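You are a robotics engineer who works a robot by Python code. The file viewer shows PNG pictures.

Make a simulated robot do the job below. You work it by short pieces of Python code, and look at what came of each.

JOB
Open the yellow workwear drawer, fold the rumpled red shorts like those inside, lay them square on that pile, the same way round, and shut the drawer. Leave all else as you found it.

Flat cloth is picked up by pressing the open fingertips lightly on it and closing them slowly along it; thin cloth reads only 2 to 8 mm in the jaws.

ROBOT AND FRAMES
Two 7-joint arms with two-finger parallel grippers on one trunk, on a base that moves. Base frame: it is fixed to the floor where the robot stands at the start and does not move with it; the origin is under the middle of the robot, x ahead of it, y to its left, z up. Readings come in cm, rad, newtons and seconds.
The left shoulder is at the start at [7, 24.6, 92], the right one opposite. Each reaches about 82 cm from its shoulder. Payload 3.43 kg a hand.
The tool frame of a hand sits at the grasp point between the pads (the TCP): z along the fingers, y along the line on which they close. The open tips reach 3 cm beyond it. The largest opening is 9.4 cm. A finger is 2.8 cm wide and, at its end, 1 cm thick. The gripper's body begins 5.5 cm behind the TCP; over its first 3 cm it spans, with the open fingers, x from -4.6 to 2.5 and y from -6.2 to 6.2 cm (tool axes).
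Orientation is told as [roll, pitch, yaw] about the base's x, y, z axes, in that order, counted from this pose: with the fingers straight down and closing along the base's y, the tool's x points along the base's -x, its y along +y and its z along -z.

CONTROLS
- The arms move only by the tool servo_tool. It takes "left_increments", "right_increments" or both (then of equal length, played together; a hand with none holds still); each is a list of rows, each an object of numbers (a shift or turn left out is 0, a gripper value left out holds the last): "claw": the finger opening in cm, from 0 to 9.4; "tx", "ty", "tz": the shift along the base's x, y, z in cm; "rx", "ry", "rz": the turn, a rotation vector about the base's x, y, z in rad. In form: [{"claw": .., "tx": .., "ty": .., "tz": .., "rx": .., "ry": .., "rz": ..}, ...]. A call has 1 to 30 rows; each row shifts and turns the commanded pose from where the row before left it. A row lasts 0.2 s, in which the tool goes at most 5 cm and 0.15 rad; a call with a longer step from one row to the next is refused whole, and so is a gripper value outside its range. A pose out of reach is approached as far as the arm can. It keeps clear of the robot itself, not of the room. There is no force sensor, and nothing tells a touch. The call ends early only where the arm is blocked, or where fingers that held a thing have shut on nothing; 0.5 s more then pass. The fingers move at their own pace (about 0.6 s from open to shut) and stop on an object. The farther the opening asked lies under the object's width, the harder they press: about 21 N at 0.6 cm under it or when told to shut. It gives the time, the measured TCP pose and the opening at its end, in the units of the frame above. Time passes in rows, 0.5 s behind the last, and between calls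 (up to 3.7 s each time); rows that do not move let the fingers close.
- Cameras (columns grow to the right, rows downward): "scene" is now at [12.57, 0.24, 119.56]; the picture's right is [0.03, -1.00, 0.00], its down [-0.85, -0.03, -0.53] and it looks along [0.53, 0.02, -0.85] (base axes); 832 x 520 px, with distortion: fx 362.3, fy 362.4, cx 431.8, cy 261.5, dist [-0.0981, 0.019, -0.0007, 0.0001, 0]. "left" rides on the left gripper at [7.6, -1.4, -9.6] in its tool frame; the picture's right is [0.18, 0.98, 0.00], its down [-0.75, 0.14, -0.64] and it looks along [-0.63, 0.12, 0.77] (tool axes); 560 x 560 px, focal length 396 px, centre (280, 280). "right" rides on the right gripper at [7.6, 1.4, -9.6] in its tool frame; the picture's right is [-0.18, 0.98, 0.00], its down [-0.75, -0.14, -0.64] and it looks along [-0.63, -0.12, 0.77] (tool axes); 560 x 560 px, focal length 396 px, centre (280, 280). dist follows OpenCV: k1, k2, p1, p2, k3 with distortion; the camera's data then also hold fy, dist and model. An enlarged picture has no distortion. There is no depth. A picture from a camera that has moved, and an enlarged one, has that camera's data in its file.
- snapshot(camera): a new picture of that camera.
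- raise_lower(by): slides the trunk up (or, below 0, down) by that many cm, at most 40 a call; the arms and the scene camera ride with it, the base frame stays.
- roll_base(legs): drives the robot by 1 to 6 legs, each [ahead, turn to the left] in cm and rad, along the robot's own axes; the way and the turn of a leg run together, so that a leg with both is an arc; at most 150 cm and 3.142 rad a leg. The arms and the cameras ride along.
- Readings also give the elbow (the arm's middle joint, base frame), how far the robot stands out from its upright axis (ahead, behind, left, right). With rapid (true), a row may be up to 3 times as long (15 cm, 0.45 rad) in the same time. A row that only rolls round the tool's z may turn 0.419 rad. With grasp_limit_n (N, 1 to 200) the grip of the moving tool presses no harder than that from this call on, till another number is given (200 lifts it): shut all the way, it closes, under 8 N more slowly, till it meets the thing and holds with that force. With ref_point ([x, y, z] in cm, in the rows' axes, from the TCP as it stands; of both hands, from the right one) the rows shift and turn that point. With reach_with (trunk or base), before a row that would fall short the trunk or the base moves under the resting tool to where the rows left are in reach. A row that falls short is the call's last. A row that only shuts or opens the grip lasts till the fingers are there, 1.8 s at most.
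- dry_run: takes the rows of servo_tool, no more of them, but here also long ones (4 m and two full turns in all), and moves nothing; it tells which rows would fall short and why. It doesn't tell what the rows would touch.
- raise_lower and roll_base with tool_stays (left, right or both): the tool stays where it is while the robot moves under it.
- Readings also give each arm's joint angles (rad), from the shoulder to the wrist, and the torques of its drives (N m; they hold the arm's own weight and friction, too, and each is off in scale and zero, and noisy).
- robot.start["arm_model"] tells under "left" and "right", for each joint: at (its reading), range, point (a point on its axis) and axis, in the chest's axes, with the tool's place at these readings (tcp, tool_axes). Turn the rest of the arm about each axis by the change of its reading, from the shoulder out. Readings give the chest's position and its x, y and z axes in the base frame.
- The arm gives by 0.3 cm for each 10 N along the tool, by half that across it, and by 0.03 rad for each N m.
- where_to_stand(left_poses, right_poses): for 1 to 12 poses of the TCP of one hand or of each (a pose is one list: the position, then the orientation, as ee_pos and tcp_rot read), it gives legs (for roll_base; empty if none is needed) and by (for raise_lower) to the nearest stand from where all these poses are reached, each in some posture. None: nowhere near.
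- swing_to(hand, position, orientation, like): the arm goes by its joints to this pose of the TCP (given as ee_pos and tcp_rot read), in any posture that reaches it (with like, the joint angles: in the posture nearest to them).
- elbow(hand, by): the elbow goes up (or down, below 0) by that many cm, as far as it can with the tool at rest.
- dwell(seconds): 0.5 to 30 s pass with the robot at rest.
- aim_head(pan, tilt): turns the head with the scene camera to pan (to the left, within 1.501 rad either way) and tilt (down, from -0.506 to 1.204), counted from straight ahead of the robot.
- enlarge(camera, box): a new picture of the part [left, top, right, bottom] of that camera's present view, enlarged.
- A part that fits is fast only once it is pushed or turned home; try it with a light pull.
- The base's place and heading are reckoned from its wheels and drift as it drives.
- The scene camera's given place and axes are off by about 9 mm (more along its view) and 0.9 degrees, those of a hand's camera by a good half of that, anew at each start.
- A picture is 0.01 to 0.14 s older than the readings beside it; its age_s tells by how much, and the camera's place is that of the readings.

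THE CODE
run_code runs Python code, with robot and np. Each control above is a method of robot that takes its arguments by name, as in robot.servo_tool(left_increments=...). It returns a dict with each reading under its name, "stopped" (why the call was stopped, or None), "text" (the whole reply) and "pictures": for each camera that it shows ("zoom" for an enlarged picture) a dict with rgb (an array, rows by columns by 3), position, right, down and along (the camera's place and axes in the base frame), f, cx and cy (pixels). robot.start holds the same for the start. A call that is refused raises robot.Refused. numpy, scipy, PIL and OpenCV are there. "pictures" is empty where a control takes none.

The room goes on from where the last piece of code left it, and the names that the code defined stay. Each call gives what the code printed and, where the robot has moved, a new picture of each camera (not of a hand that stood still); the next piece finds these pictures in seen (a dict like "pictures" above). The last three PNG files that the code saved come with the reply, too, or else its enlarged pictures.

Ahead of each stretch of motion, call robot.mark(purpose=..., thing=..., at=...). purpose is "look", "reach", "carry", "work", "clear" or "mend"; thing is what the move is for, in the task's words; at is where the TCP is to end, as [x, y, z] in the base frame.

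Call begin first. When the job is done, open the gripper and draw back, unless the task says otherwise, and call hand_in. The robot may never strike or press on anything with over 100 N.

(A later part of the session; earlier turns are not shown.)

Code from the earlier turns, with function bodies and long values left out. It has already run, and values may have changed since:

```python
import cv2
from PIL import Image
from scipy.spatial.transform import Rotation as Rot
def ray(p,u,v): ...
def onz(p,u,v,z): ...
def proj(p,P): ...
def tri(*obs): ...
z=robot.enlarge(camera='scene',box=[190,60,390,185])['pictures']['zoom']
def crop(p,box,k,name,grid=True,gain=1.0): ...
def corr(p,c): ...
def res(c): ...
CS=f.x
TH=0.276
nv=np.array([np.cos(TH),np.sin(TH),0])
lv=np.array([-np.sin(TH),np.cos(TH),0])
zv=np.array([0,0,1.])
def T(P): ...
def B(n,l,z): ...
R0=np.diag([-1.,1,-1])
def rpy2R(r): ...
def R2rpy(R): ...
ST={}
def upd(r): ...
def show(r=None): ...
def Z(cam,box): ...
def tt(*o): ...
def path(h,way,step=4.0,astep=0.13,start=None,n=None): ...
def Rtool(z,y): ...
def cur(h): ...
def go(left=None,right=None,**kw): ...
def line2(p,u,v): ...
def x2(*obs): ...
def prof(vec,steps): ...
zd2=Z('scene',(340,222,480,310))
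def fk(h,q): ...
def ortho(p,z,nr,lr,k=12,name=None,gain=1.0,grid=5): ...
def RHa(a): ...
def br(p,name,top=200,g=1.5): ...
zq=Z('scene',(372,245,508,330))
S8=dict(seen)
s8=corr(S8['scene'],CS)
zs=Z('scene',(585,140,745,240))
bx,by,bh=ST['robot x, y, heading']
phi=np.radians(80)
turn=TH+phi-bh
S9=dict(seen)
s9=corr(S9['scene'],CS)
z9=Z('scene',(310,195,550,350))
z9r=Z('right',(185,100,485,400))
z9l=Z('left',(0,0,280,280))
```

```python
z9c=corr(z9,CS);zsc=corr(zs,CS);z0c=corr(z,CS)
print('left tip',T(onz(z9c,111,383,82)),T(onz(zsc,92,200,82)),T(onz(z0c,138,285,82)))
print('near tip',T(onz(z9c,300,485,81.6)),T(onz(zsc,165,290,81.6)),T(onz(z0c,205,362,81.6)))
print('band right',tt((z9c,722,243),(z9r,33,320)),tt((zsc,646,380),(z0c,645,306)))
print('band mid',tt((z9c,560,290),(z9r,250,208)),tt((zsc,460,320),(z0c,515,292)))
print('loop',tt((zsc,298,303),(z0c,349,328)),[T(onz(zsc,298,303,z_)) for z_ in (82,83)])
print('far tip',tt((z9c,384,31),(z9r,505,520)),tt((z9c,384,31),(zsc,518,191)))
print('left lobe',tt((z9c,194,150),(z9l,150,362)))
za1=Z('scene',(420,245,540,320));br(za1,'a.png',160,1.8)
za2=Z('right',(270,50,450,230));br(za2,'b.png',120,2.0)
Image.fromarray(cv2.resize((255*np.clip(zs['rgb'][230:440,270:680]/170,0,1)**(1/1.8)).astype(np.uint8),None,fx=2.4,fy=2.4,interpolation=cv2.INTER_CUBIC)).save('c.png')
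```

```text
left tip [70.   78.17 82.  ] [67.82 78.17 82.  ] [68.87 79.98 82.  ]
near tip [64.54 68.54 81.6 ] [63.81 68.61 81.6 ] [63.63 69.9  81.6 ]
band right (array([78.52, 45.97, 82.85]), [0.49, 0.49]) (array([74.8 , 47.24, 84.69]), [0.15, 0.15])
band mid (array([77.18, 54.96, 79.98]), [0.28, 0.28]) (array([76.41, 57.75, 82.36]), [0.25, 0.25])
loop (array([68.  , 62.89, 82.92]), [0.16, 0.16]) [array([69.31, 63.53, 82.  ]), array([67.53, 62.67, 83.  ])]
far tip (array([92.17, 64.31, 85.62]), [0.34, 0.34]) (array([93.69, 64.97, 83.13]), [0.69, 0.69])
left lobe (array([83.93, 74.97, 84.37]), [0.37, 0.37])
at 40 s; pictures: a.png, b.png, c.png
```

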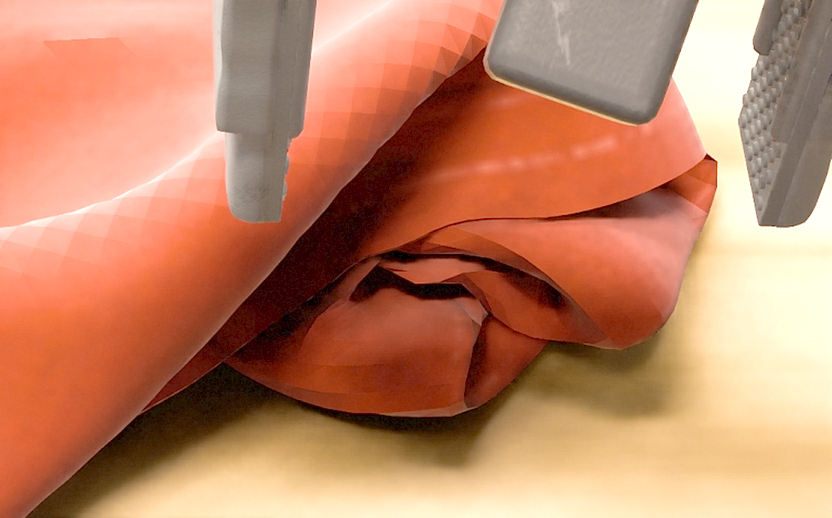

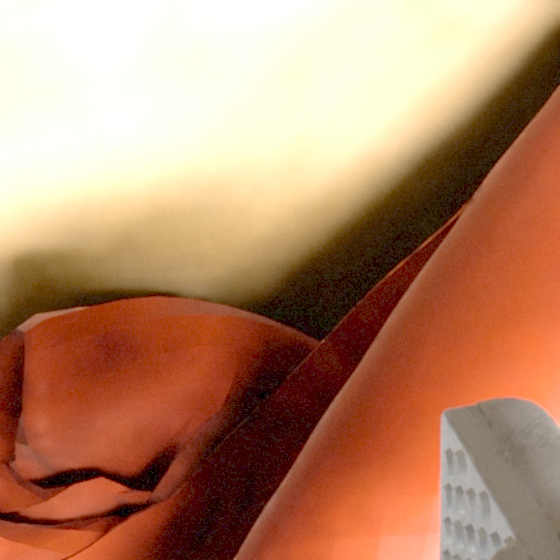

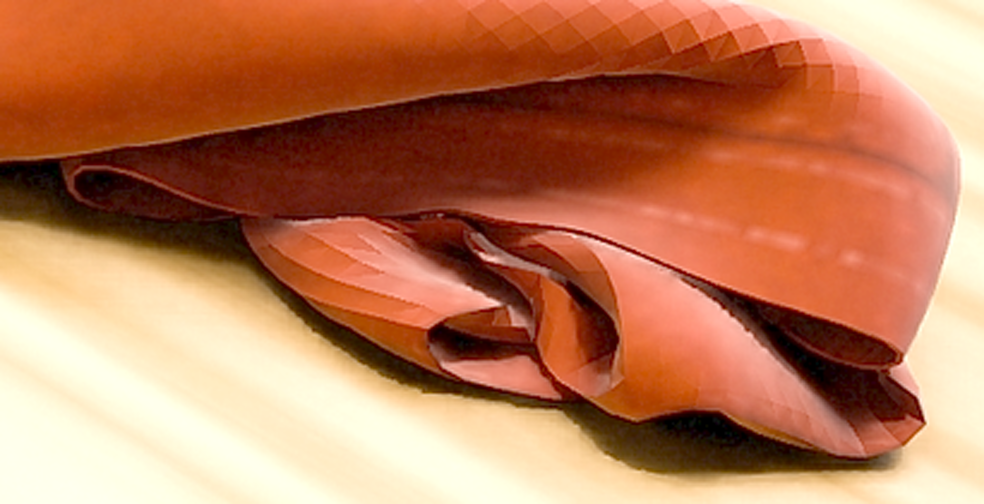

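```python
print('ridge end',tt((zsc,575,243),(z0c,545,197)),tt((zsc,575,243),(z9r,185,410)),tt((z0c,545,197),(z9r,185,410)))
for P in [B(82,53,87),B(80,55,88),B(83,51,86),B(78,57,88)]:
    print(T(P),proj(zsc,P),proj(z0c,P),proj(z9r,P),proj(z9c,P))
# table height through plane sweep between hand and head cameras
def gray(p,z,nr,lr,k=6):
    im=ortho(p,z,nr,lr,k=k,grid=0).astype(np.float32).sum(2)
    im=np.log(im+1);return cv2.GaussianBlur(im,(0,0),1.5)-cv2.GaussianBlur(im,(0,0),12)
for cam,nr,lr in (('left',(68,100),(88,98)),('right',(60,72),(38,48))):
    out=[]
    for z_ in np.arange(77,86,0.5):
        a=gray(S9[cam],z_,nr,lr);b=gray(s9,z_,nr,lr)
        out.append((z_,round(float(np.corrcoef(a.ravel(),b.ravel())[0,1]),2)))
    print(cam,[(float(a),b) for a,b in out])
```

```text
ridge end (array([77.78, 55.09, 88.3 ]), [0.08, 0.08]) (array([76.4 , 53.46, 90.27]), [1.46, 1.46]) (array([76.52, 52.99, 90.12]), [1.28, 1.28])
[82. 53. 87.] [[641.27 264.25]] [[620.21 197.83]] [[223.78 417.  ]] [[599.08 135.99]]
[80. 55. 88.] [[596.04 240.64]] [[569.39 187.17]] [[271.31 390.68]] [[567.52 151.52]]
[83. 51. 86.] [[676.27 292.01]] [[660.49 214.21]] [[178.25 422.73]] [[630.99 134.78]]
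[78. 57. 88.] [[541.29 232.48]] [[520.48 193.82]] [[324.11 338.56]] [[531.98 181.13]]
left [(77.0, -0.24), (77.5, -0.2), (78.0, -0.15), (78.5, -0.09), (79.0, -0.02), (79.5, 0.05), (80.0, 0.12), (80.5, 0.13), (81.0, 0.11), (81.5, 0.1), (82.0, 0.08), (82.5, 0.06), (83.0, 0.04), (83.5, 0.02), (84.0, 0.01), (84.5, 0.01), (85.0, 0.01), (85.5, 0.01)]
right [(77.0, -0.18), (77.5, -0.15), (78.0, -0.13), (78.5, -0.12), (79.0, -0.1), (79.5, -0.08), (80.0, -0.06), (80.5, -0.03), (81.0, -0.02), (81.5, -0.03), (82.0, -0.04), (82.5, -0.04), (83.0, -0.02), (83.5, 0.01), (84.0, 0.04), (84.5, 0.04), (85.0, 0.02), (85.5, -0.02)]
at 40 s; pictures: none, as the robot has not moved
```

```python
def Ry(yaw,tilt=0,tdir=0):
    """yaw (deg, table frame); fingers tilted by tilt deg toward direction tdir (deg from +n toward +l)"""
    R=Rot.from_rotvec(zv*(TH+np.radians(yaw))).as_matrix()@R0
    d=np.cos(np.radians(tdir))*nv+np.sin(np.radians(tdir))*lv
    return Rot.from_rotvec(np.cross(d,zv)*np.radians(tilt)).as_matrix()@R
print(T(Ry(0,30,0)[:,2]))
robot.mark(purpose='reach',thing='red shorts',at=list(B(79.5,53.5,88)))
r=go(right=path('right',[(B(79.5,53.5,95),Ry(-45),6.0)]))
```

```text
[ 0.5  -0.   -0.87]
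t 41.4 stopped None base [6.24, 68.51, 0.245] chest [6.6, 68.39, 106.98]
left T [ 75.13  90.18 104.51] rot [0.0, 0.0, 0.243] w 9.38 q [2.634, 0.78, 0.658, 1.714, -0.354, -1.777, 1.115] elb [ 46.1  106.99 124.9 ]
right T [79.52 53.53 95.05] rot [0.002, 0.0, -0.513] w 5.98 q [2.147, 0.335, 0.974, 1.44, 1.717, 1.564, -1.991] elb [ 55.37  31.09 120.9 ]
at 41 s; pictures: scene, right
```

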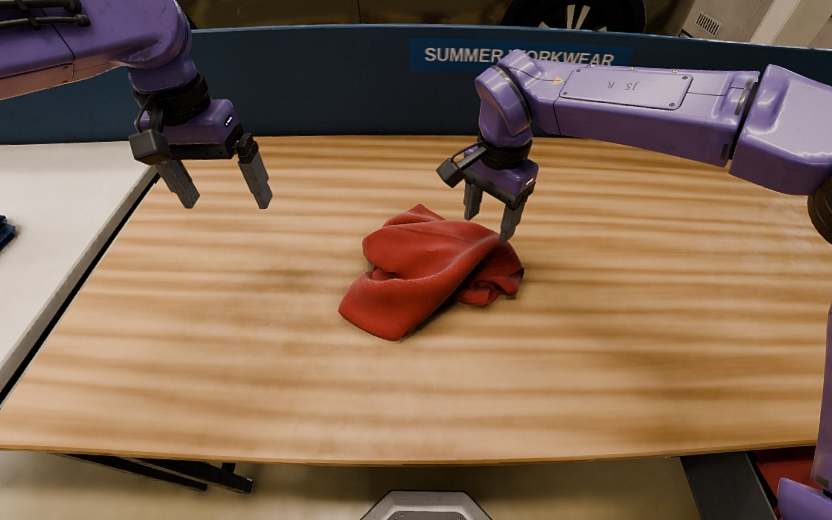

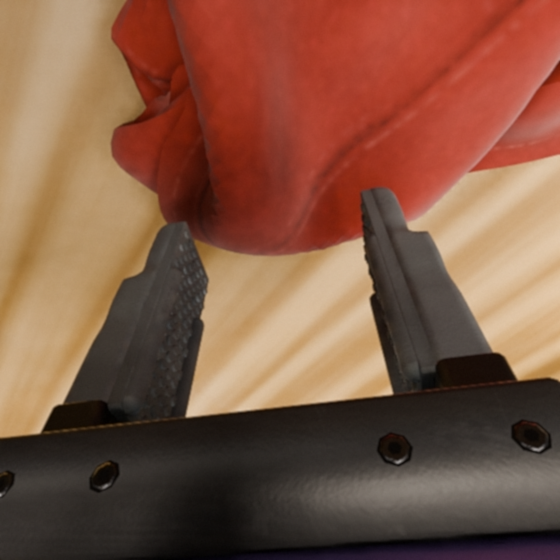

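```python
S10=dict(seen);s10=corr(S10['scene'],CS);c10=S10['right']
z10=Z('scene',(400,195,545,315));br(z10,'a.png',230,1.3);z10c=corr(z10,CS)
z10r=Z('right',(90,0,400,310));br(z10r,'b.png',200,1.3)
for P in [B(79.5,53.5,88),B(79.5,53.5,86),B(82,54,88),B(78,55,88)]:
    print(T(P),proj(z10r,P),proj(z10c,P),proj(z9r,P))
```

```text
[79.5 53.5 88. ] [[337.06 315.15]] [[467.15 205.46]] [[226.01 386.7 ]]
[79.5 53.5 86. ] [[337.37 282.66]] [[460.63 238.06]] [[224.29 348.63]]
[82. 54. 88.] [[428.57 351.28]] [[448.03 159.48]] [[251.58 433.16]]
[78. 55. 88.] [[319.31 230.02]] [[433.25 234.37]] [[262.94 347.92]]
at 41 s; pictures: a.png, b.png
```

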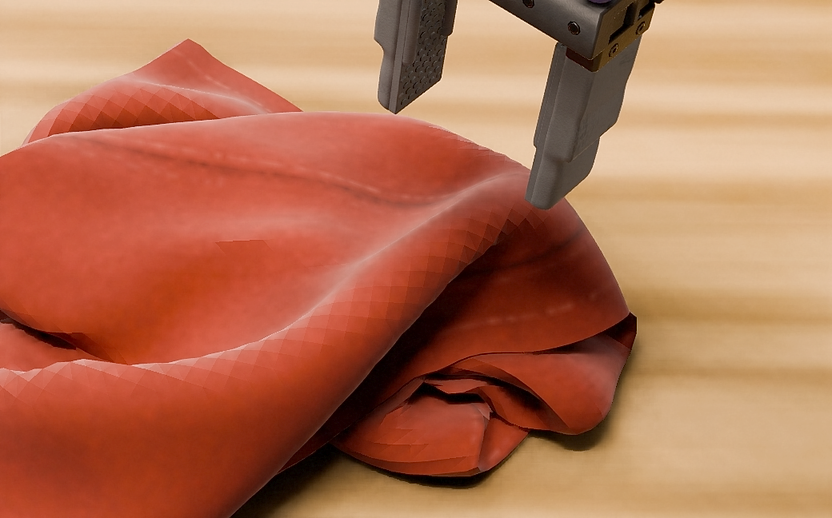

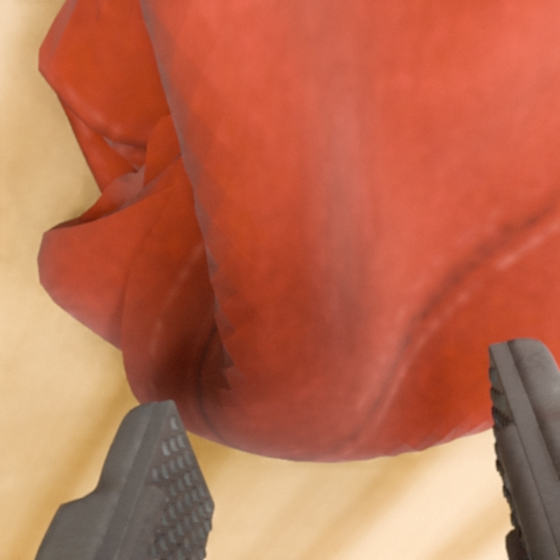

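```python
print(tt((z10c,415,203),(z10r,415,325)),tt((z10c,500,245),(z10r,228,365)))
G=B(79.3,52.6,87.2)
r=go(right=path('right',[(G+zv*3,None,7.0),(G,None,None)],n=[2,2])+[{'claw':3},{'claw':0}])
```

```text
(array([81.6 , 54.54, 86.29]), [0.73, 0.73]) (array([77.5 , 51.91, 88.63]), [0.76, 0.76])
t 44.9 stopped None base [6.24, 68.51, 0.245] chest [6.6, 68.39, 106.98]
left T [ 75.13  90.17 104.52] rot [0.0, 0.0, 0.243] w 9.38 q [2.634, 0.78, 0.658, 1.714, -0.354, -1.778, 1.114] elb [ 46.1  106.99 124.9 ]
right T [79.3  52.59 87.28] rot [-0.004, 0.002, -0.513] w 0.88 q [2.018, 0.358, 0.941, 1.485, 1.663, 1.408, -1.894] elb [ 56.83  30.36 117.5 ]
at 45 s; pictures: scene, right
```

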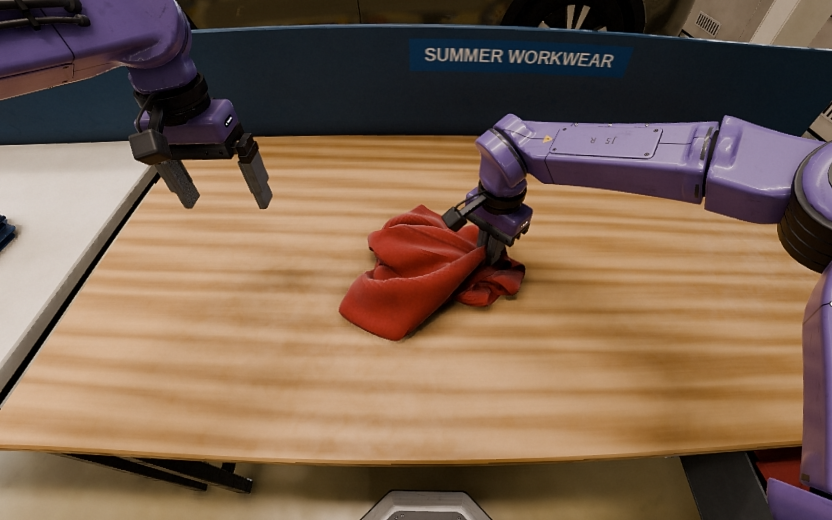

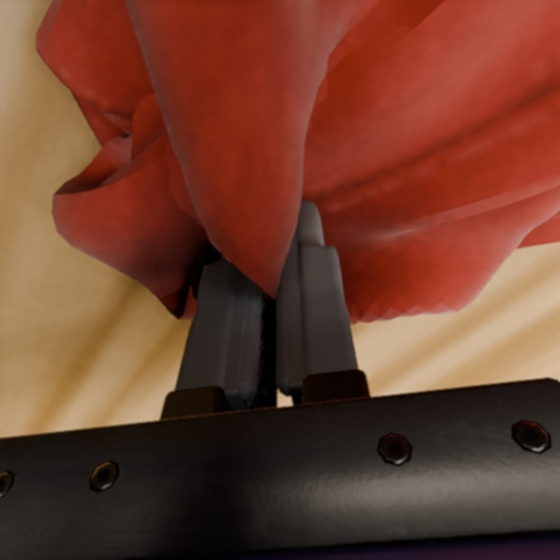

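```python
robot.mark(purpose='work',thing='red shorts',at=list(B(74,58,128)))
show(robot.raise_lower(by=17))
rows=path('right',[(B(74,58,128),Ry(-175),None)],astep=0.14)
t=robot.dry_run(right_increments=rows)['text'];print(t)
if t.startswith('every'): r=go(right=rows)
```

```text
t 47.6 stopped None base [6.24, 68.51, 0.245] chest [6.66, 68.41, 123.92]
left T [ 75.18  90.19 121.41] rot [-0.002, 0.002, 0.243] w 9.38 q [2.635, 0.78, 0.656, 1.714, -0.354, -1.777, 1.114] elb [ 46.1  106.99 141.9 ]
right T [ 79.38  52.61 104.1 ] rot [-0.005, 0.002, -0.513] w 0.88 q [2.026, 0.347, 0.923, 1.482, 1.682, 1.396, -1.895] elb [ 56.78  30.58 134.7 ]
every row is in reach
t 51.7 stopped None base [6.24, 68.51, 0.245] chest [6.66, 68.38, 124.0]
left T [ 75.17  90.16 121.48] rot [0.0, 0.002, 0.243] w 9.38 q [2.635, 0.78, 0.656, 1.714, -0.354, -1.777, 1.114] elb [ 46.1  106.99 142.  ]
right T [ 73.99  57.96 128.14] rot [0.005, -0.007, -2.772] w 0.85 q [2.494, 0.208, 0.976, 1.361, 1.911, 1.871, 0.122] elb [ 49.71  34.98 146.  ]
at 52 s; pictures: scene, right, left
```

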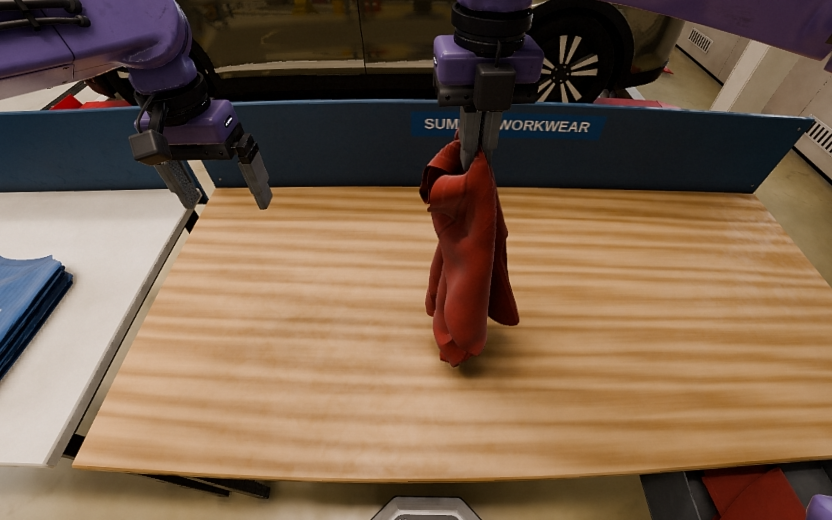

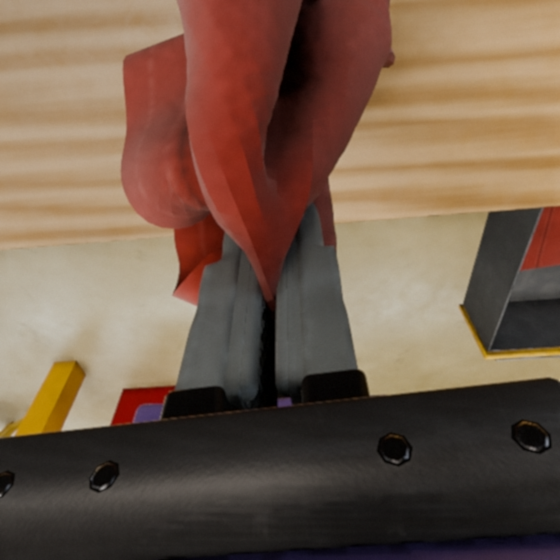

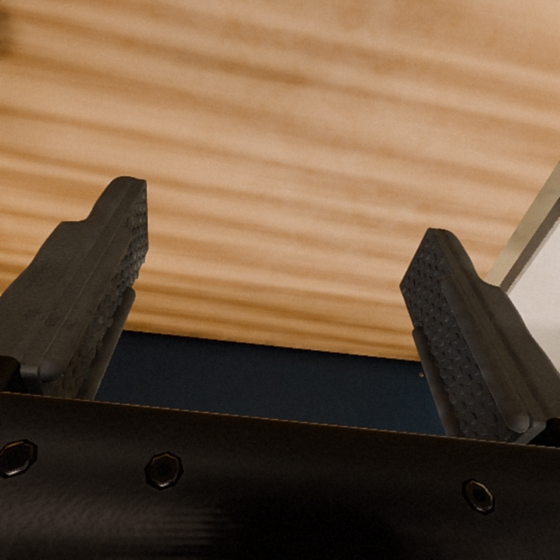

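```python
S11=dict(seen);s11=corr(S11['scene'],CS)
z11=Z('scene',(370,125,570,255));br(z11,'a.png',200,1.5)
z11b=Z('scene',(360,230,580,380));br(z11b,'b.png',200,1.5)
z11r=Z('right',(100,0,420,320));br(z11r,'c.png',200,1.4)
```

```text
at 56 s; pictures: a.png, b.png, c.png
```

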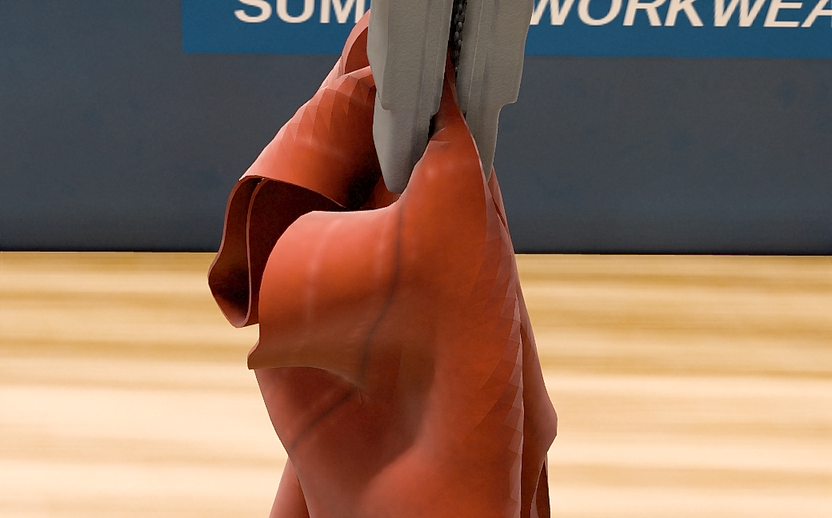

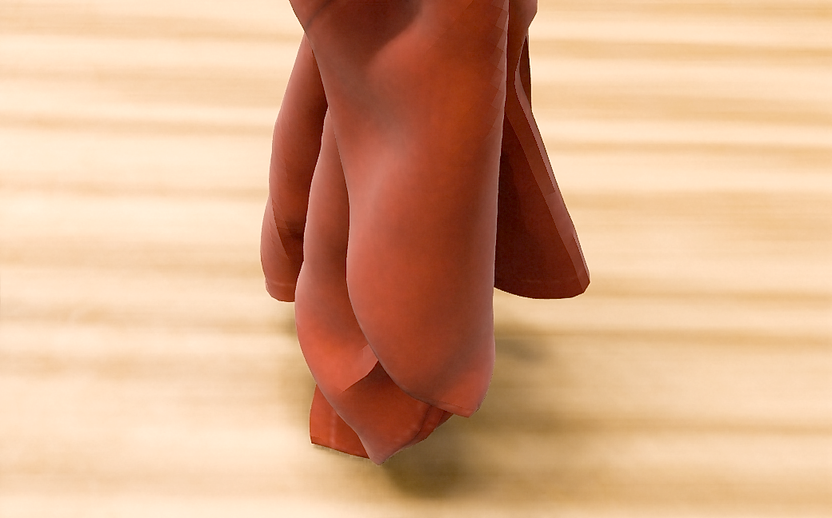

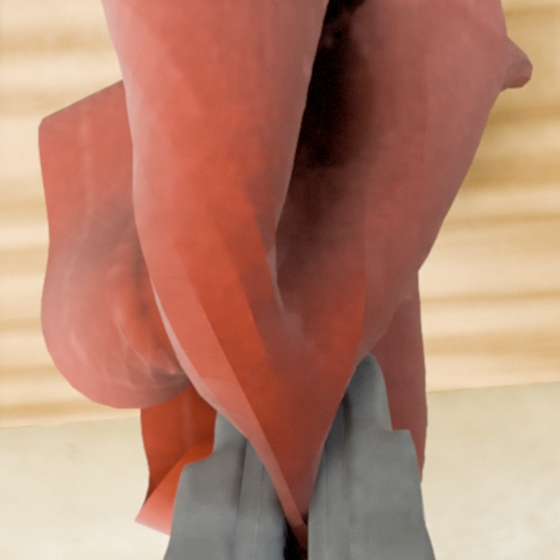

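```python
z11c=corr(z11,CS);z11bc=corr(z11b,CS)
for a in [(240,326),(209,275),(240,178)]:
    print(a,[tt((z11c,*a),(z11r,*b)) for b in [(40,125),(42,310)]])
print('near flap',tt((z11c,249,366),(z11r,135,520)))
print('bottom',T(onz(z11bc,312,443,81.5)),T(onz(z11bc,380,463,81.5)))
```

```text
(240, 326) [(array([ 77.65,  64.49, 115.74]), [1.0, 1.0]), (array([ 73.76,  64.62, 119.39]), [1.08, 1.08])]
(209, 275) [(array([ 78.13,  64.81, 117.29]), [0.13, 0.13]), (array([ 74.4 ,  64.9 , 120.58]), [0.29, 0.29])]
(240, 178) [(array([ 78.81,  63.58, 120.95]), [0.0, 0.0]), (array([ 75.64,  63.76, 123.41]), [0.14, 0.14])]
near flap (array([ 68.35,  63.7 , 122.33]), [0.27, 0.27])
bottom [68.57 60.57 81.5 ] [67.28 56.59 81.5 ]
at 56 s; pictures: none, as the robot has not moved
```

```python
zpp=Z('scene',(690,440,830,520));br(zpp,'a.png',120,1.6)
Image.fromarray(cv2.resize((255*np.clip(zq['rgb'][140:330,440:780]/130,0,1)**(1/2.2)).astype(np.uint8),None,fx=3,fy=3,interpolation=cv2.INTER_CUBIC)).save('b.png')
Image.fromarray(cv2.resize((255*np.clip(zd2['rgb'][190:380,460:800]/110,0,1)**(1/2.2)).astype(np.uint8),None,fx=3,fy=3,interpolation=cv2.INTER_CUBIC)).save('c.png')
```

```text
at 60 s; pictures: a.png, b.png, c.png
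```

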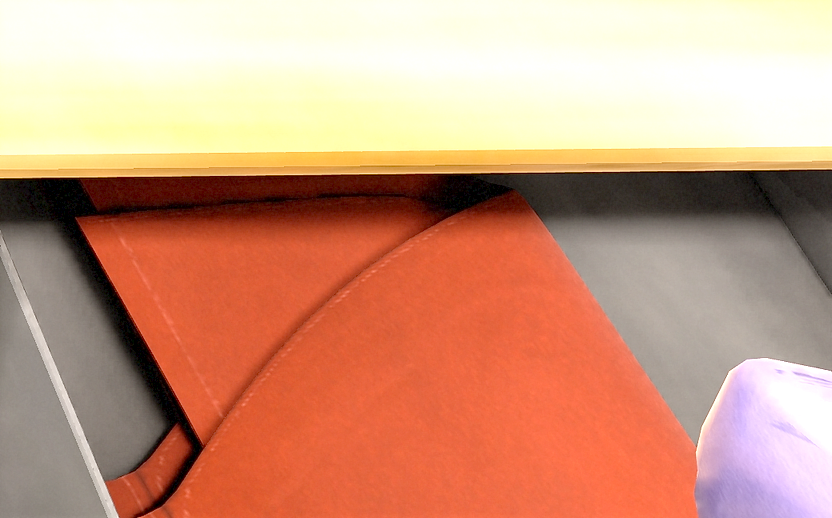

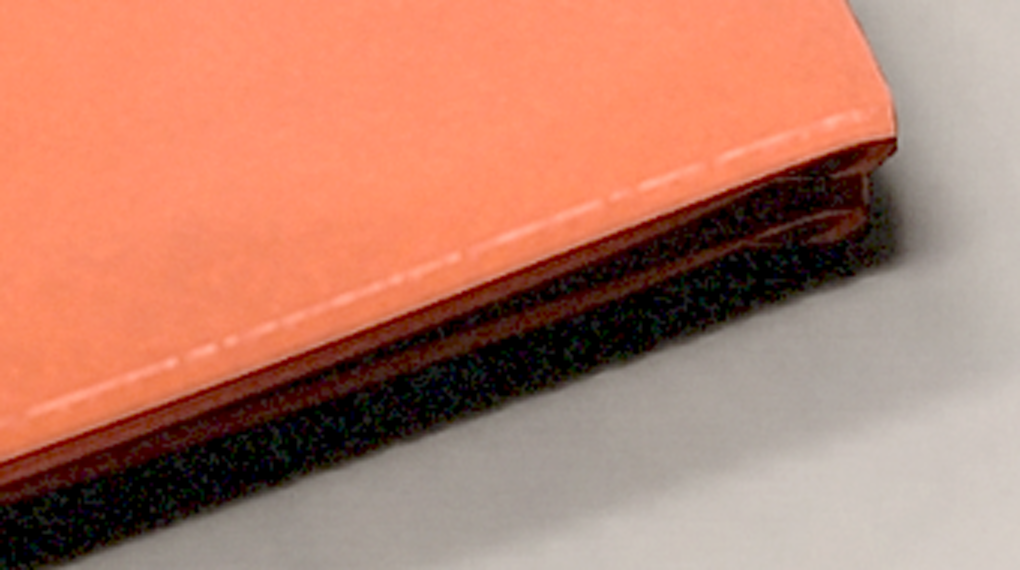

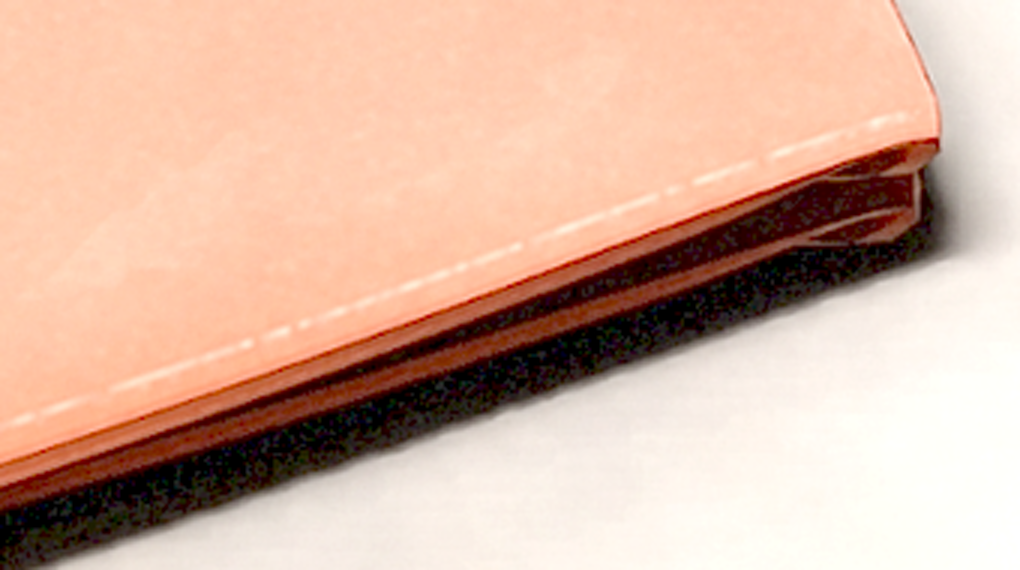

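```python
RL=Ry(-90,60,-90);dL=RL[:,2];print(T(dL),T(RL[:,0]))
CA=B(78,64.7,117)
rows=path('left',[(CA-dL*11,RL,6.0)],astep=0.14)
t=robot.dry_run(left_increments=rows)['text'];print(t)
robot.mark(purpose='reach',thing='waistband corner of the red shorts',at=list(CA))
if t.startswith('every'): r=go(left=rows)
```

```text
[ 0.   -0.87 -0.5 ] [-0.    0.5  -0.87]
every row is in reach
t 66.8 stopped None base [6.24, 68.51, 0.245] chest [6.63, 68.37, 124.0]
left T [ 77.93  74.22 122.54] rot [0.002, -1.049, -1.297] w 5.98 q [1.953, 0.993, 1.314, 1.698, -0.145, -1.159, -0.808] elb [ 50.72 110.46 130.1 ]
right T [ 73.92  57.97 128.14] rot [0.007, 0.0, -2.777] w 0.85 q [2.496, 0.211, 0.976, 1.368, 1.911, 1.864, 0.136] elb [ 49.69  34.88 146.  ]
at 67 s; pictures: scene, left
```

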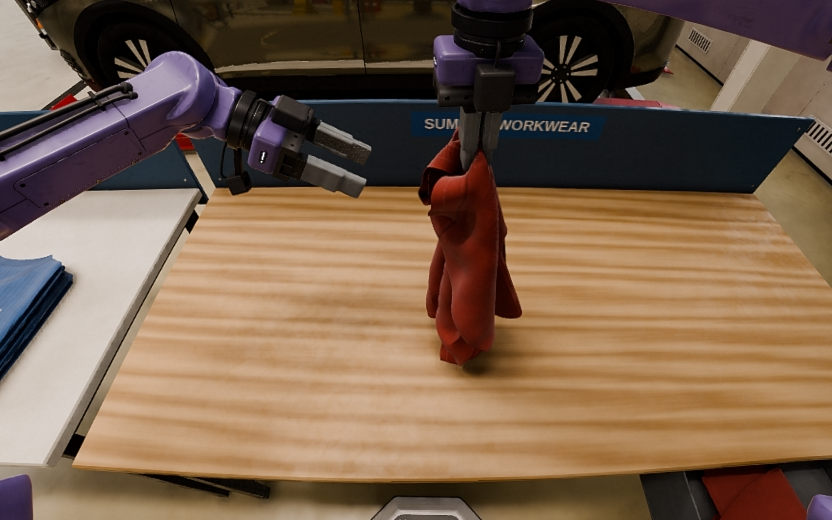

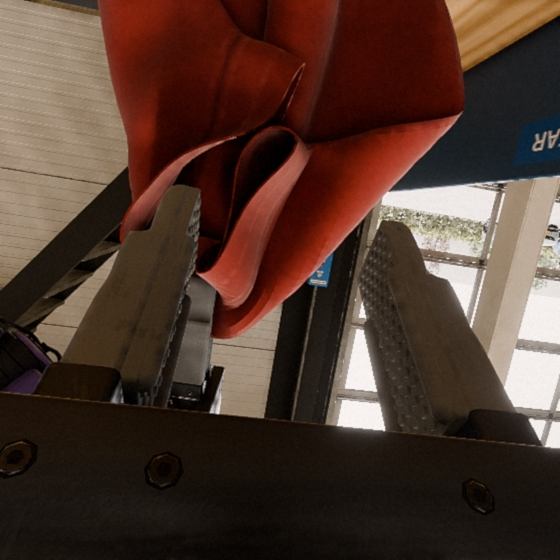

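```python
S12=dict(seen)
z12=Z('left',(90,20,410,340))
Image.fromarray(cv2.resize((255*np.clip(z12['rgb'][::-1,::-1]/190,0,1)**(1/1.7)).astype(np.uint8),None,fx=1.7,fy=1.7,interpolation=cv2.INTER_CUBIC)).save('a.png')
z12s=Z('scene',(380,135,540,235));br(z12s,'b.png',170,1.6)
```

```text
at 71 s; pictures: a.png, b.png
```

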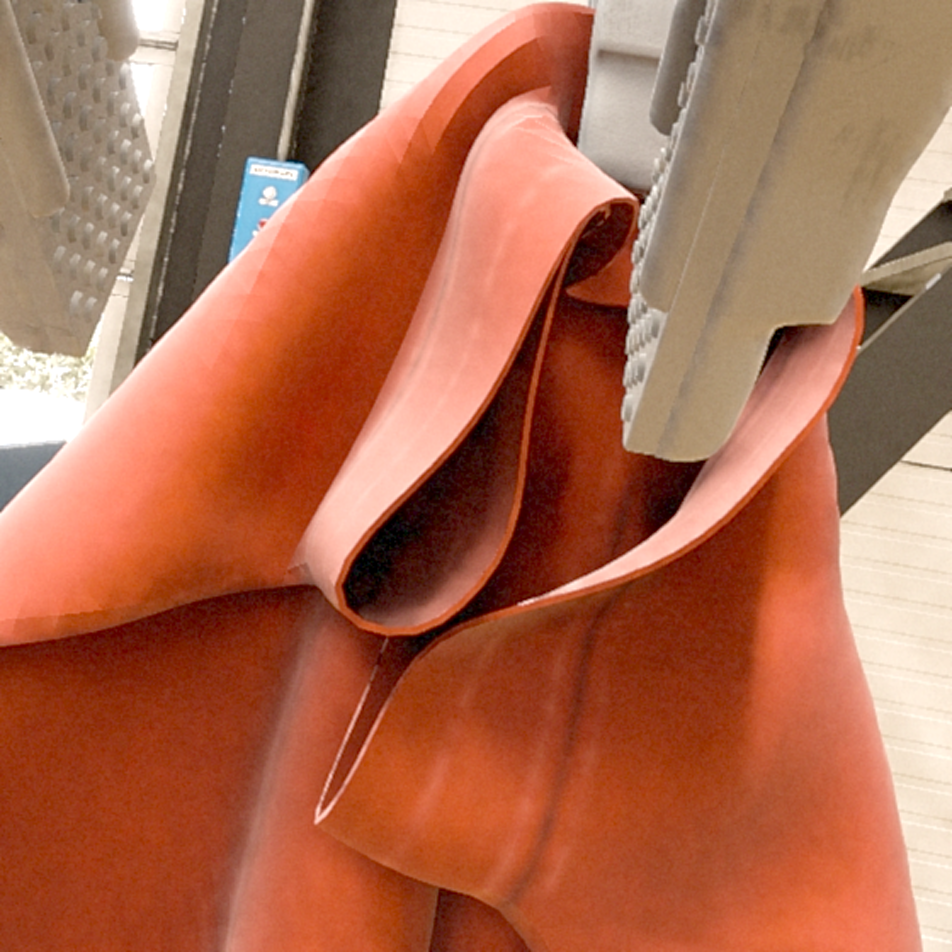

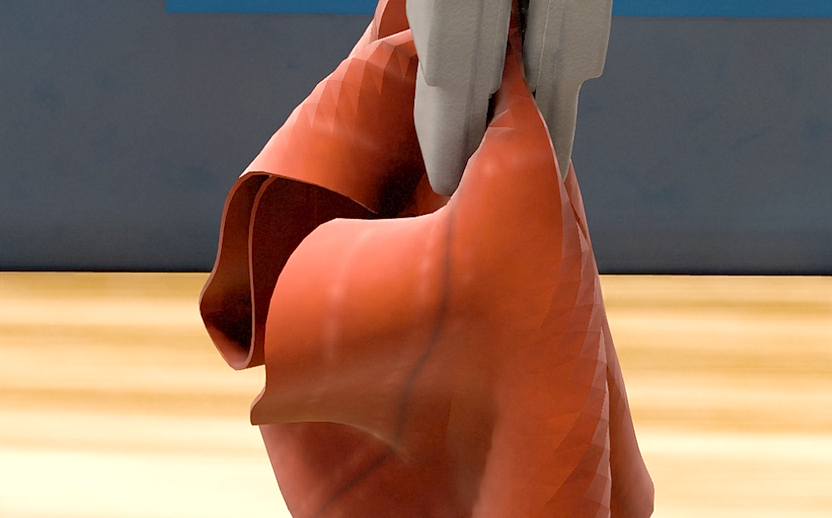

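```python
z12c=corr(z12s,CS)
def up(x,y,k=1.7): return 559-((x+.5)/k-.5),559-((y+.5)/k-.5)
def curve_match(pa,ptsA,pb,ptsB):
    ptsB=np.array(ptsB,float);dens=np.vstack([np.linspace(ptsB[i],ptsB[i+1],20) for i in range(len(ptsB)-1)])
    for a in ptsA:
        rs=[tri((pa,*a),(pb,*b)) for b in dens];e=[np.linalg.norm(np.cross(X-ray(pa,*a)[0],ray(pa,*a)[1])) for X,_ in rs];i=int(np.argmin(e))
        print(np.round(a),np.round(dens[i]),T(rs[i][0]),round(e[i],2))
curve_match(z12,[up(*p) for p in [(600,205),(500,385),(400,505),(342,600),(385,632),(470,600),(520,480)]],z12c,[(240,178),(222,230),(215,275),(200,305),(215,340),(240,368),(252,340),(252,230),(268,180)])
print(tt((z12,*up(342,600)),(z12c,200,305)),tt((z12,*up(400,632)),(z12c,240,368)),tt((z12,*up(600,205)),(z12c,240,178)))
print('band seam end',tt((z12,*up(305,565)),(z11r,130,82)))
print('near flap',tt((z12,*up(860,310)),(z12c,252,420)))
for P in [B(78,64.7,117),B(78,64.7,115),B(76,64.7,117),B(78,61,117)]:
    u=proj(z12,P)[0];print(T(P),(559-u)*1.7,proj(z12c,P))
```

```text
[206. 439.] [240. 178.] [ 74.9   63.69 124.28] 0.37
[265. 333.] [222. 232.] [ 76.53  64.09 120.89] 0.01
[324. 262.] [252. 271.] [ 78.08  63.27 118.36] 0.01
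[358. 206.] [252. 305.] [ 78.88  63.23 116.45] 0.0
[333. 187.] [212. 333.] [ 77.93  64.37 116.27] 0.01
[283. 206.] [222. 347.] [ 76.51  64.1  117.02] 0.0
[253. 277.] [204. 297.] [ 75.93  64.56 119.28] 0.0
(array([ 78.7 ,  64.7 , 116.68]), [0.05, 0.05]) (array([ 77.45,  63.55, 115.87]), [0.36, 0.36]) (array([ 74.9 ,  63.69, 124.28]), [0.37, 0.37])
band seam end (array([ 79.32,  62.45, 116.89]), [0.47, 0.47])
near flap (array([ 69.32,  63.33, 122.66]), [0.99, 0.99])
[ 78.   64.7 117. ] [385.11 591.04] [[199.77 311.18]]
[ 78.   64.7 115. ] [366.72 709.56] [[200.64 364.97]]
[ 76.   64.7 117. ] [497.57 612.02] [[199.54 360.52]]
[ 78.  61. 117.] [401.68 561.92] [[333.14 311.12]]
at 71 s; pictures: none, as the robot has not moved
```

```python
z12t=Z('scene',(380,180,540,280));br(z12t,'a.png',170,1.6);z12tc=corr(z12t,CS)
for p in [(860,310),(820,410),(740,500),(640,575),(520,605),(420,660),(318,822)]:
    o,d=ray(z12,*up(*p))
    print(p,[(l_,np.round(T(o+d*(l_-T(o)[1])/T(d)[1])[[0,2]],1).tolist(),np.round(proj(z12tc,o+d*(l_-T(o)[1])/T(d)[1])[0]).tolist()) for l_ in (64,62,60)])
```

```text
(860, 310) [(64, [70.2, 123.3], [225.0, 93.0]), (62, [69.7, 123.5], [317.0, 103.0]), (60, [69.1, 123.7], [411.0, 112.0])]
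(820, 410) [(64, [70.8, 121.4], [225.0, 141.0]), (62, [70.2, 121.4], [312.0, 154.0]), (60, [69.7, 121.5], [401.0, 168.0])]
(740, 500) [(64, [72.0, 119.6], [225.0, 161.0]), (62, [71.6, 119.5], [308.0, 176.0]), (60, [71.2, 119.3], [391.0, 191.0])]
(640, 575) [(64, [73.6, 118.0], [225.0, 164.0]), (62, [73.3, 117.7], [303.0, 178.0]), (60, [73.0, 117.5], [381.0, 192.0])]
(520, 605) [(64, [75.6, 117.1], [224.0, 135.0]), (62, [75.5, 116.8], [299.0, 146.0]), (60, [75.4, 116.4], [373.0, 157.0])]
(420, 660) [(64, [77.2, 115.8], [224.0, 128.0]), (62, [77.3, 115.4], [296.0, 138.0]), (60, [77.4, 115.0], [366.0, 148.0])]
(318, 822) [(64, [78.6, 112.8], [224.0, 173.0]), (62, [78.8, 112.1], [291.0, 186.0]), (60, [79.0, 111.4], [357.0, 198.0])]
at 74 s; pictures: a.png
```

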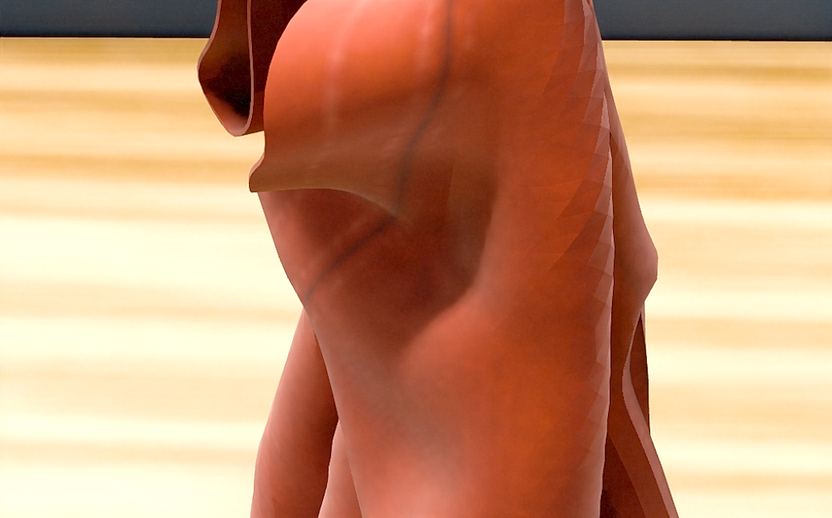

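```python
RL2=Rtool(B(0,-.966,-.259),B(.87,0,.49));d2=RL2[:,2]
GA=B(76.9,64.0,119.9)
rows=path('left',[(GA-d2*5,RL2,3.6),(GA,None,None)],n=[4,3])
t=robot.dry_run(left_increments=rows)['text'];print(t)
if t.startswith('every'): r=go(left=rows)
```

```text
every row is in reach
t 75.9 stopped None base [6.24, 68.51, 0.245] chest [6.63, 68.39, 124.01]
left T [ 76.88  63.98 119.9 ] rot [1.056, -1.012, -2.419] w 3.6 q [1.627, 0.855, 1.527, 1.759, -0.178, -0.787, -1.536] elb [ 54.68 107.57 125.1 ]
right T [ 73.93  57.99 128.14] rot [0.007, 0.0, -2.777] w 0.85 q [2.496, 0.211, 0.976, 1.368, 1.911, 1.862, 0.138] elb [ 49.69  34.88 146.  ]
at 76 s; pictures: scene, left
```

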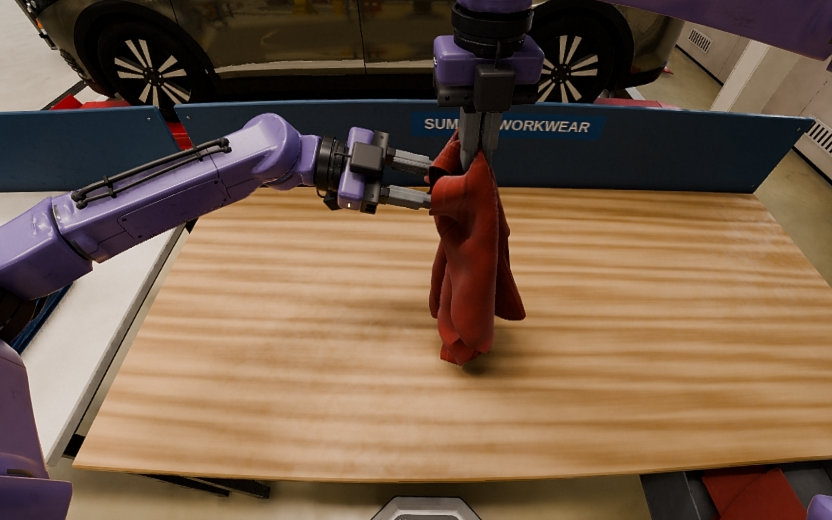

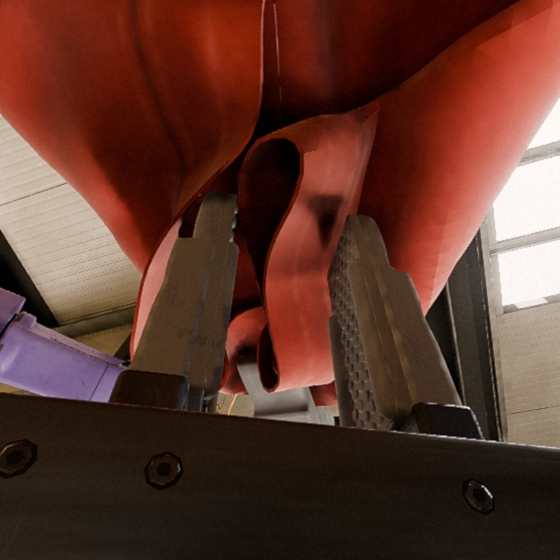

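```python
r=go(left=path('left',[(GA+RL2[:,0]*0.9,None,None)],n=[1])+[{'claw':0}])
zz=Z('left',(150,80,430,360));br(zz,'a.png',190,1.6)
```

```text
t 79.2 stopped None base [6.24, 68.51, 0.245] chest [6.65, 68.39, 124.01]
left T [ 77.41  64.26 119.12] rot [1.058, -1.016, -2.421] w 0.31 q [1.606, 0.852, 1.531, 1.738, -0.168, -0.799, -1.559] elb [ 54.75 107.45 124.6 ]
right T [ 73.94  57.99 128.12] rot [0.007, 0.0, -2.777] w 0.85 q [2.496, 0.211, 0.976, 1.368, 1.911, 1.864, 0.138] elb [ 49.69  34.88 146.  ]
at 79 s; pictures: scene, left, a.png
```

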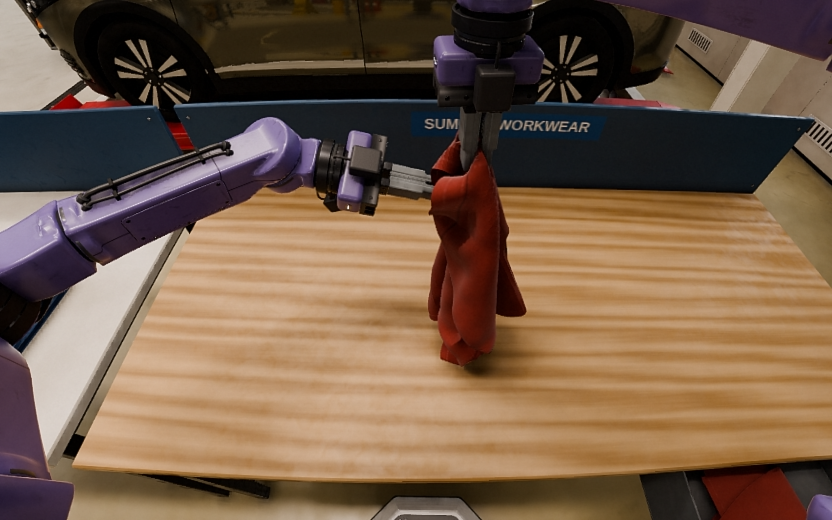

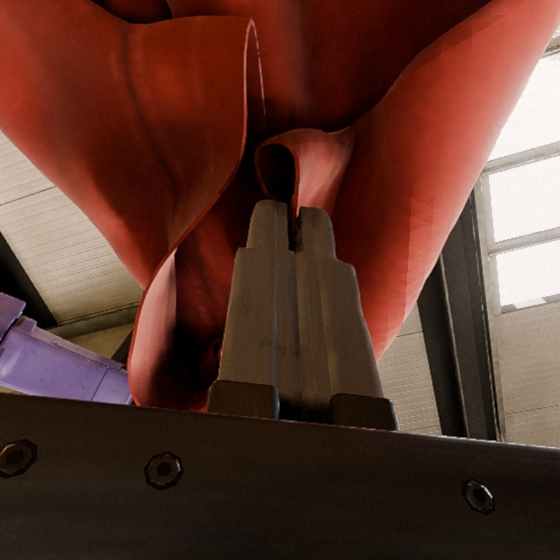

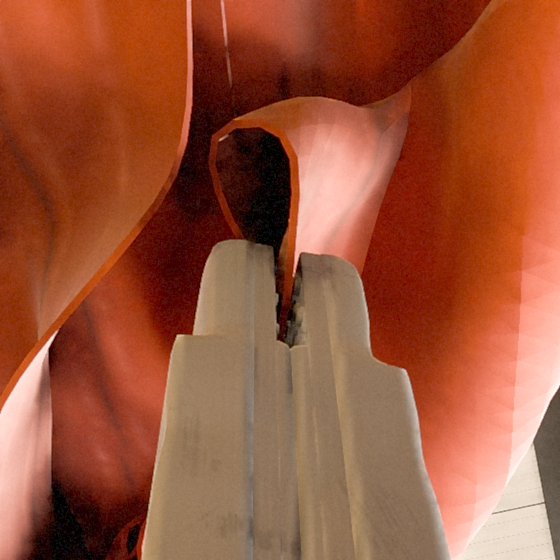

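```python
pR,RR_=cur('right');pL,RL_=cur('left')
RRg=Ry(-90,60,90)
rr_=[{'claw':3.5},{},{}]+path('right',[(pR+zv*3-lv*6,None,None),(B(72,40,122),Ry(-125,30,90),5),(B(72,42,110),RRg,6)],n=[2,8,6])
ll_=[{}]*4+path('left',[(B(75,70,125),None,None),(B(72,72,140),Ry(-90),None)],n=[3,12])
t=robot.dry_run(left_increments=ll_,right_increments=rr_)['text'];print(t)
for rows in(ll_,rr_): print(max(np.linalg.norm([w.get(k,0) for k in('rx','ry','rz')]) for w in rows),max(np.linalg.norm([w.get(k,0) for k in('tx','ty','tz')]) for w in rows))
```

```text
every row is in reach
0.11561913677964736 2.8551591943257066
0.13319730447874606 3.3541019662496874
at 83 s; pictures: scene
```

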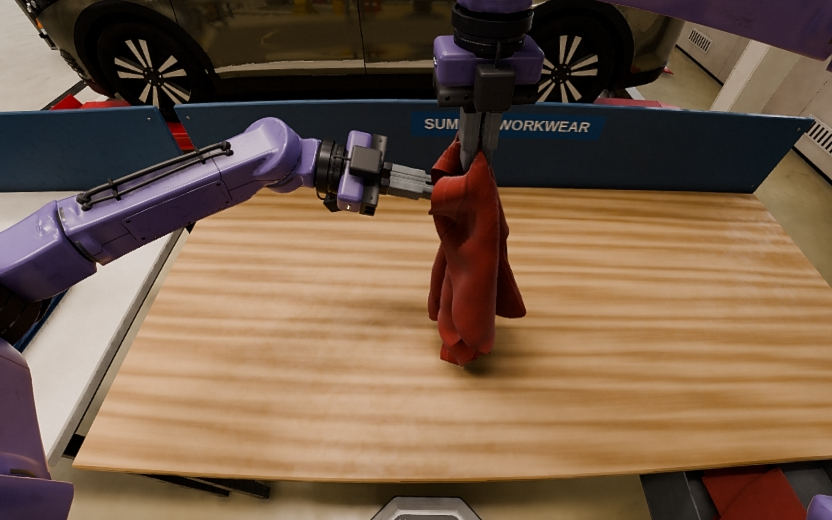

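```python
robot.mark(purpose='work',thing='red shorts',at=list(B(72,72,140)))
r=go(left=ll_,right=rr_)
```

```text
t 88.4 stopped None base [6.24, 68.51, 0.245] chest [6.62, 68.38, 123.95]
left T [ 71.86  71.85 140.02] rot [-0.002, 0.004, -1.295] w 0.31 q [2.618, 0.276, 1.035, 1.19, 0.253, -2.33, 0.087] elb [ 48.54  93.2  147.9 ]
right T [ 71.9   41.91 110.08] rot [-0.005, 1.047, -1.297] w 5.95 q [1.939, 1.234, 1.018, 1.813, 2.4, 1.21, -1.854] elb [ 41.92  12.24 126.8 ]
at 88 s; pictures: scene, right, left
```

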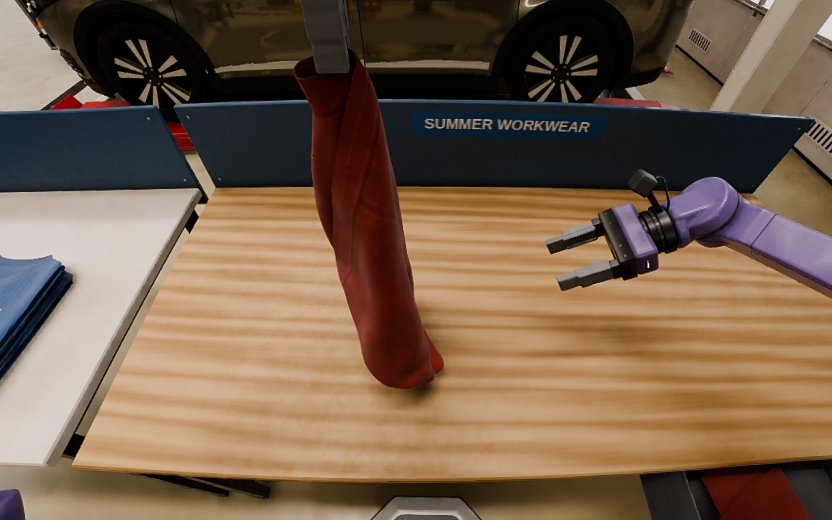

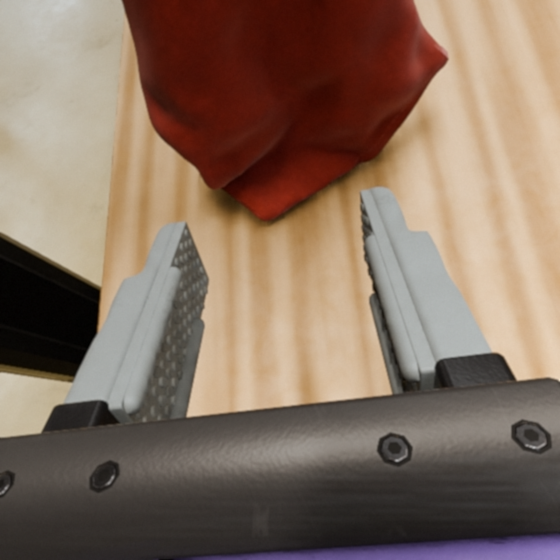

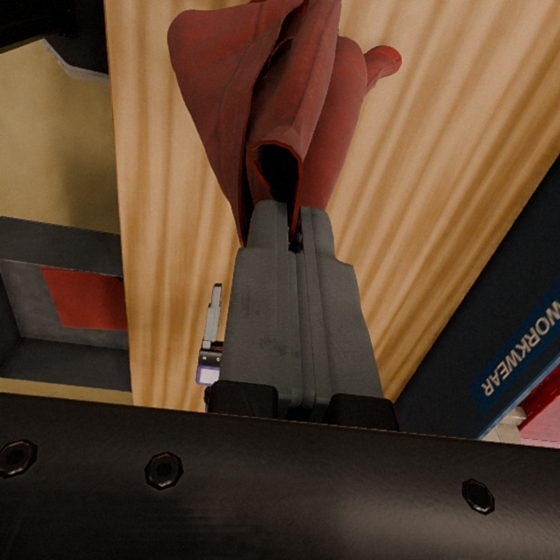

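```python
S13=dict(seen);s13=corr(S13['scene'],CS)
z13a=Z('scene',(220,40,490,210));br(z13a,'a.png',150,1.6)
z13b=Z('scene',(240,170,510,340));br(z13b,'b.png',150,1.6)
z13l=Z('left',(150,0,420,270));br(z13l,'c.png',180,1.5)
```

```text
at 93 s; pictures: a.png, b.png, c.png
```

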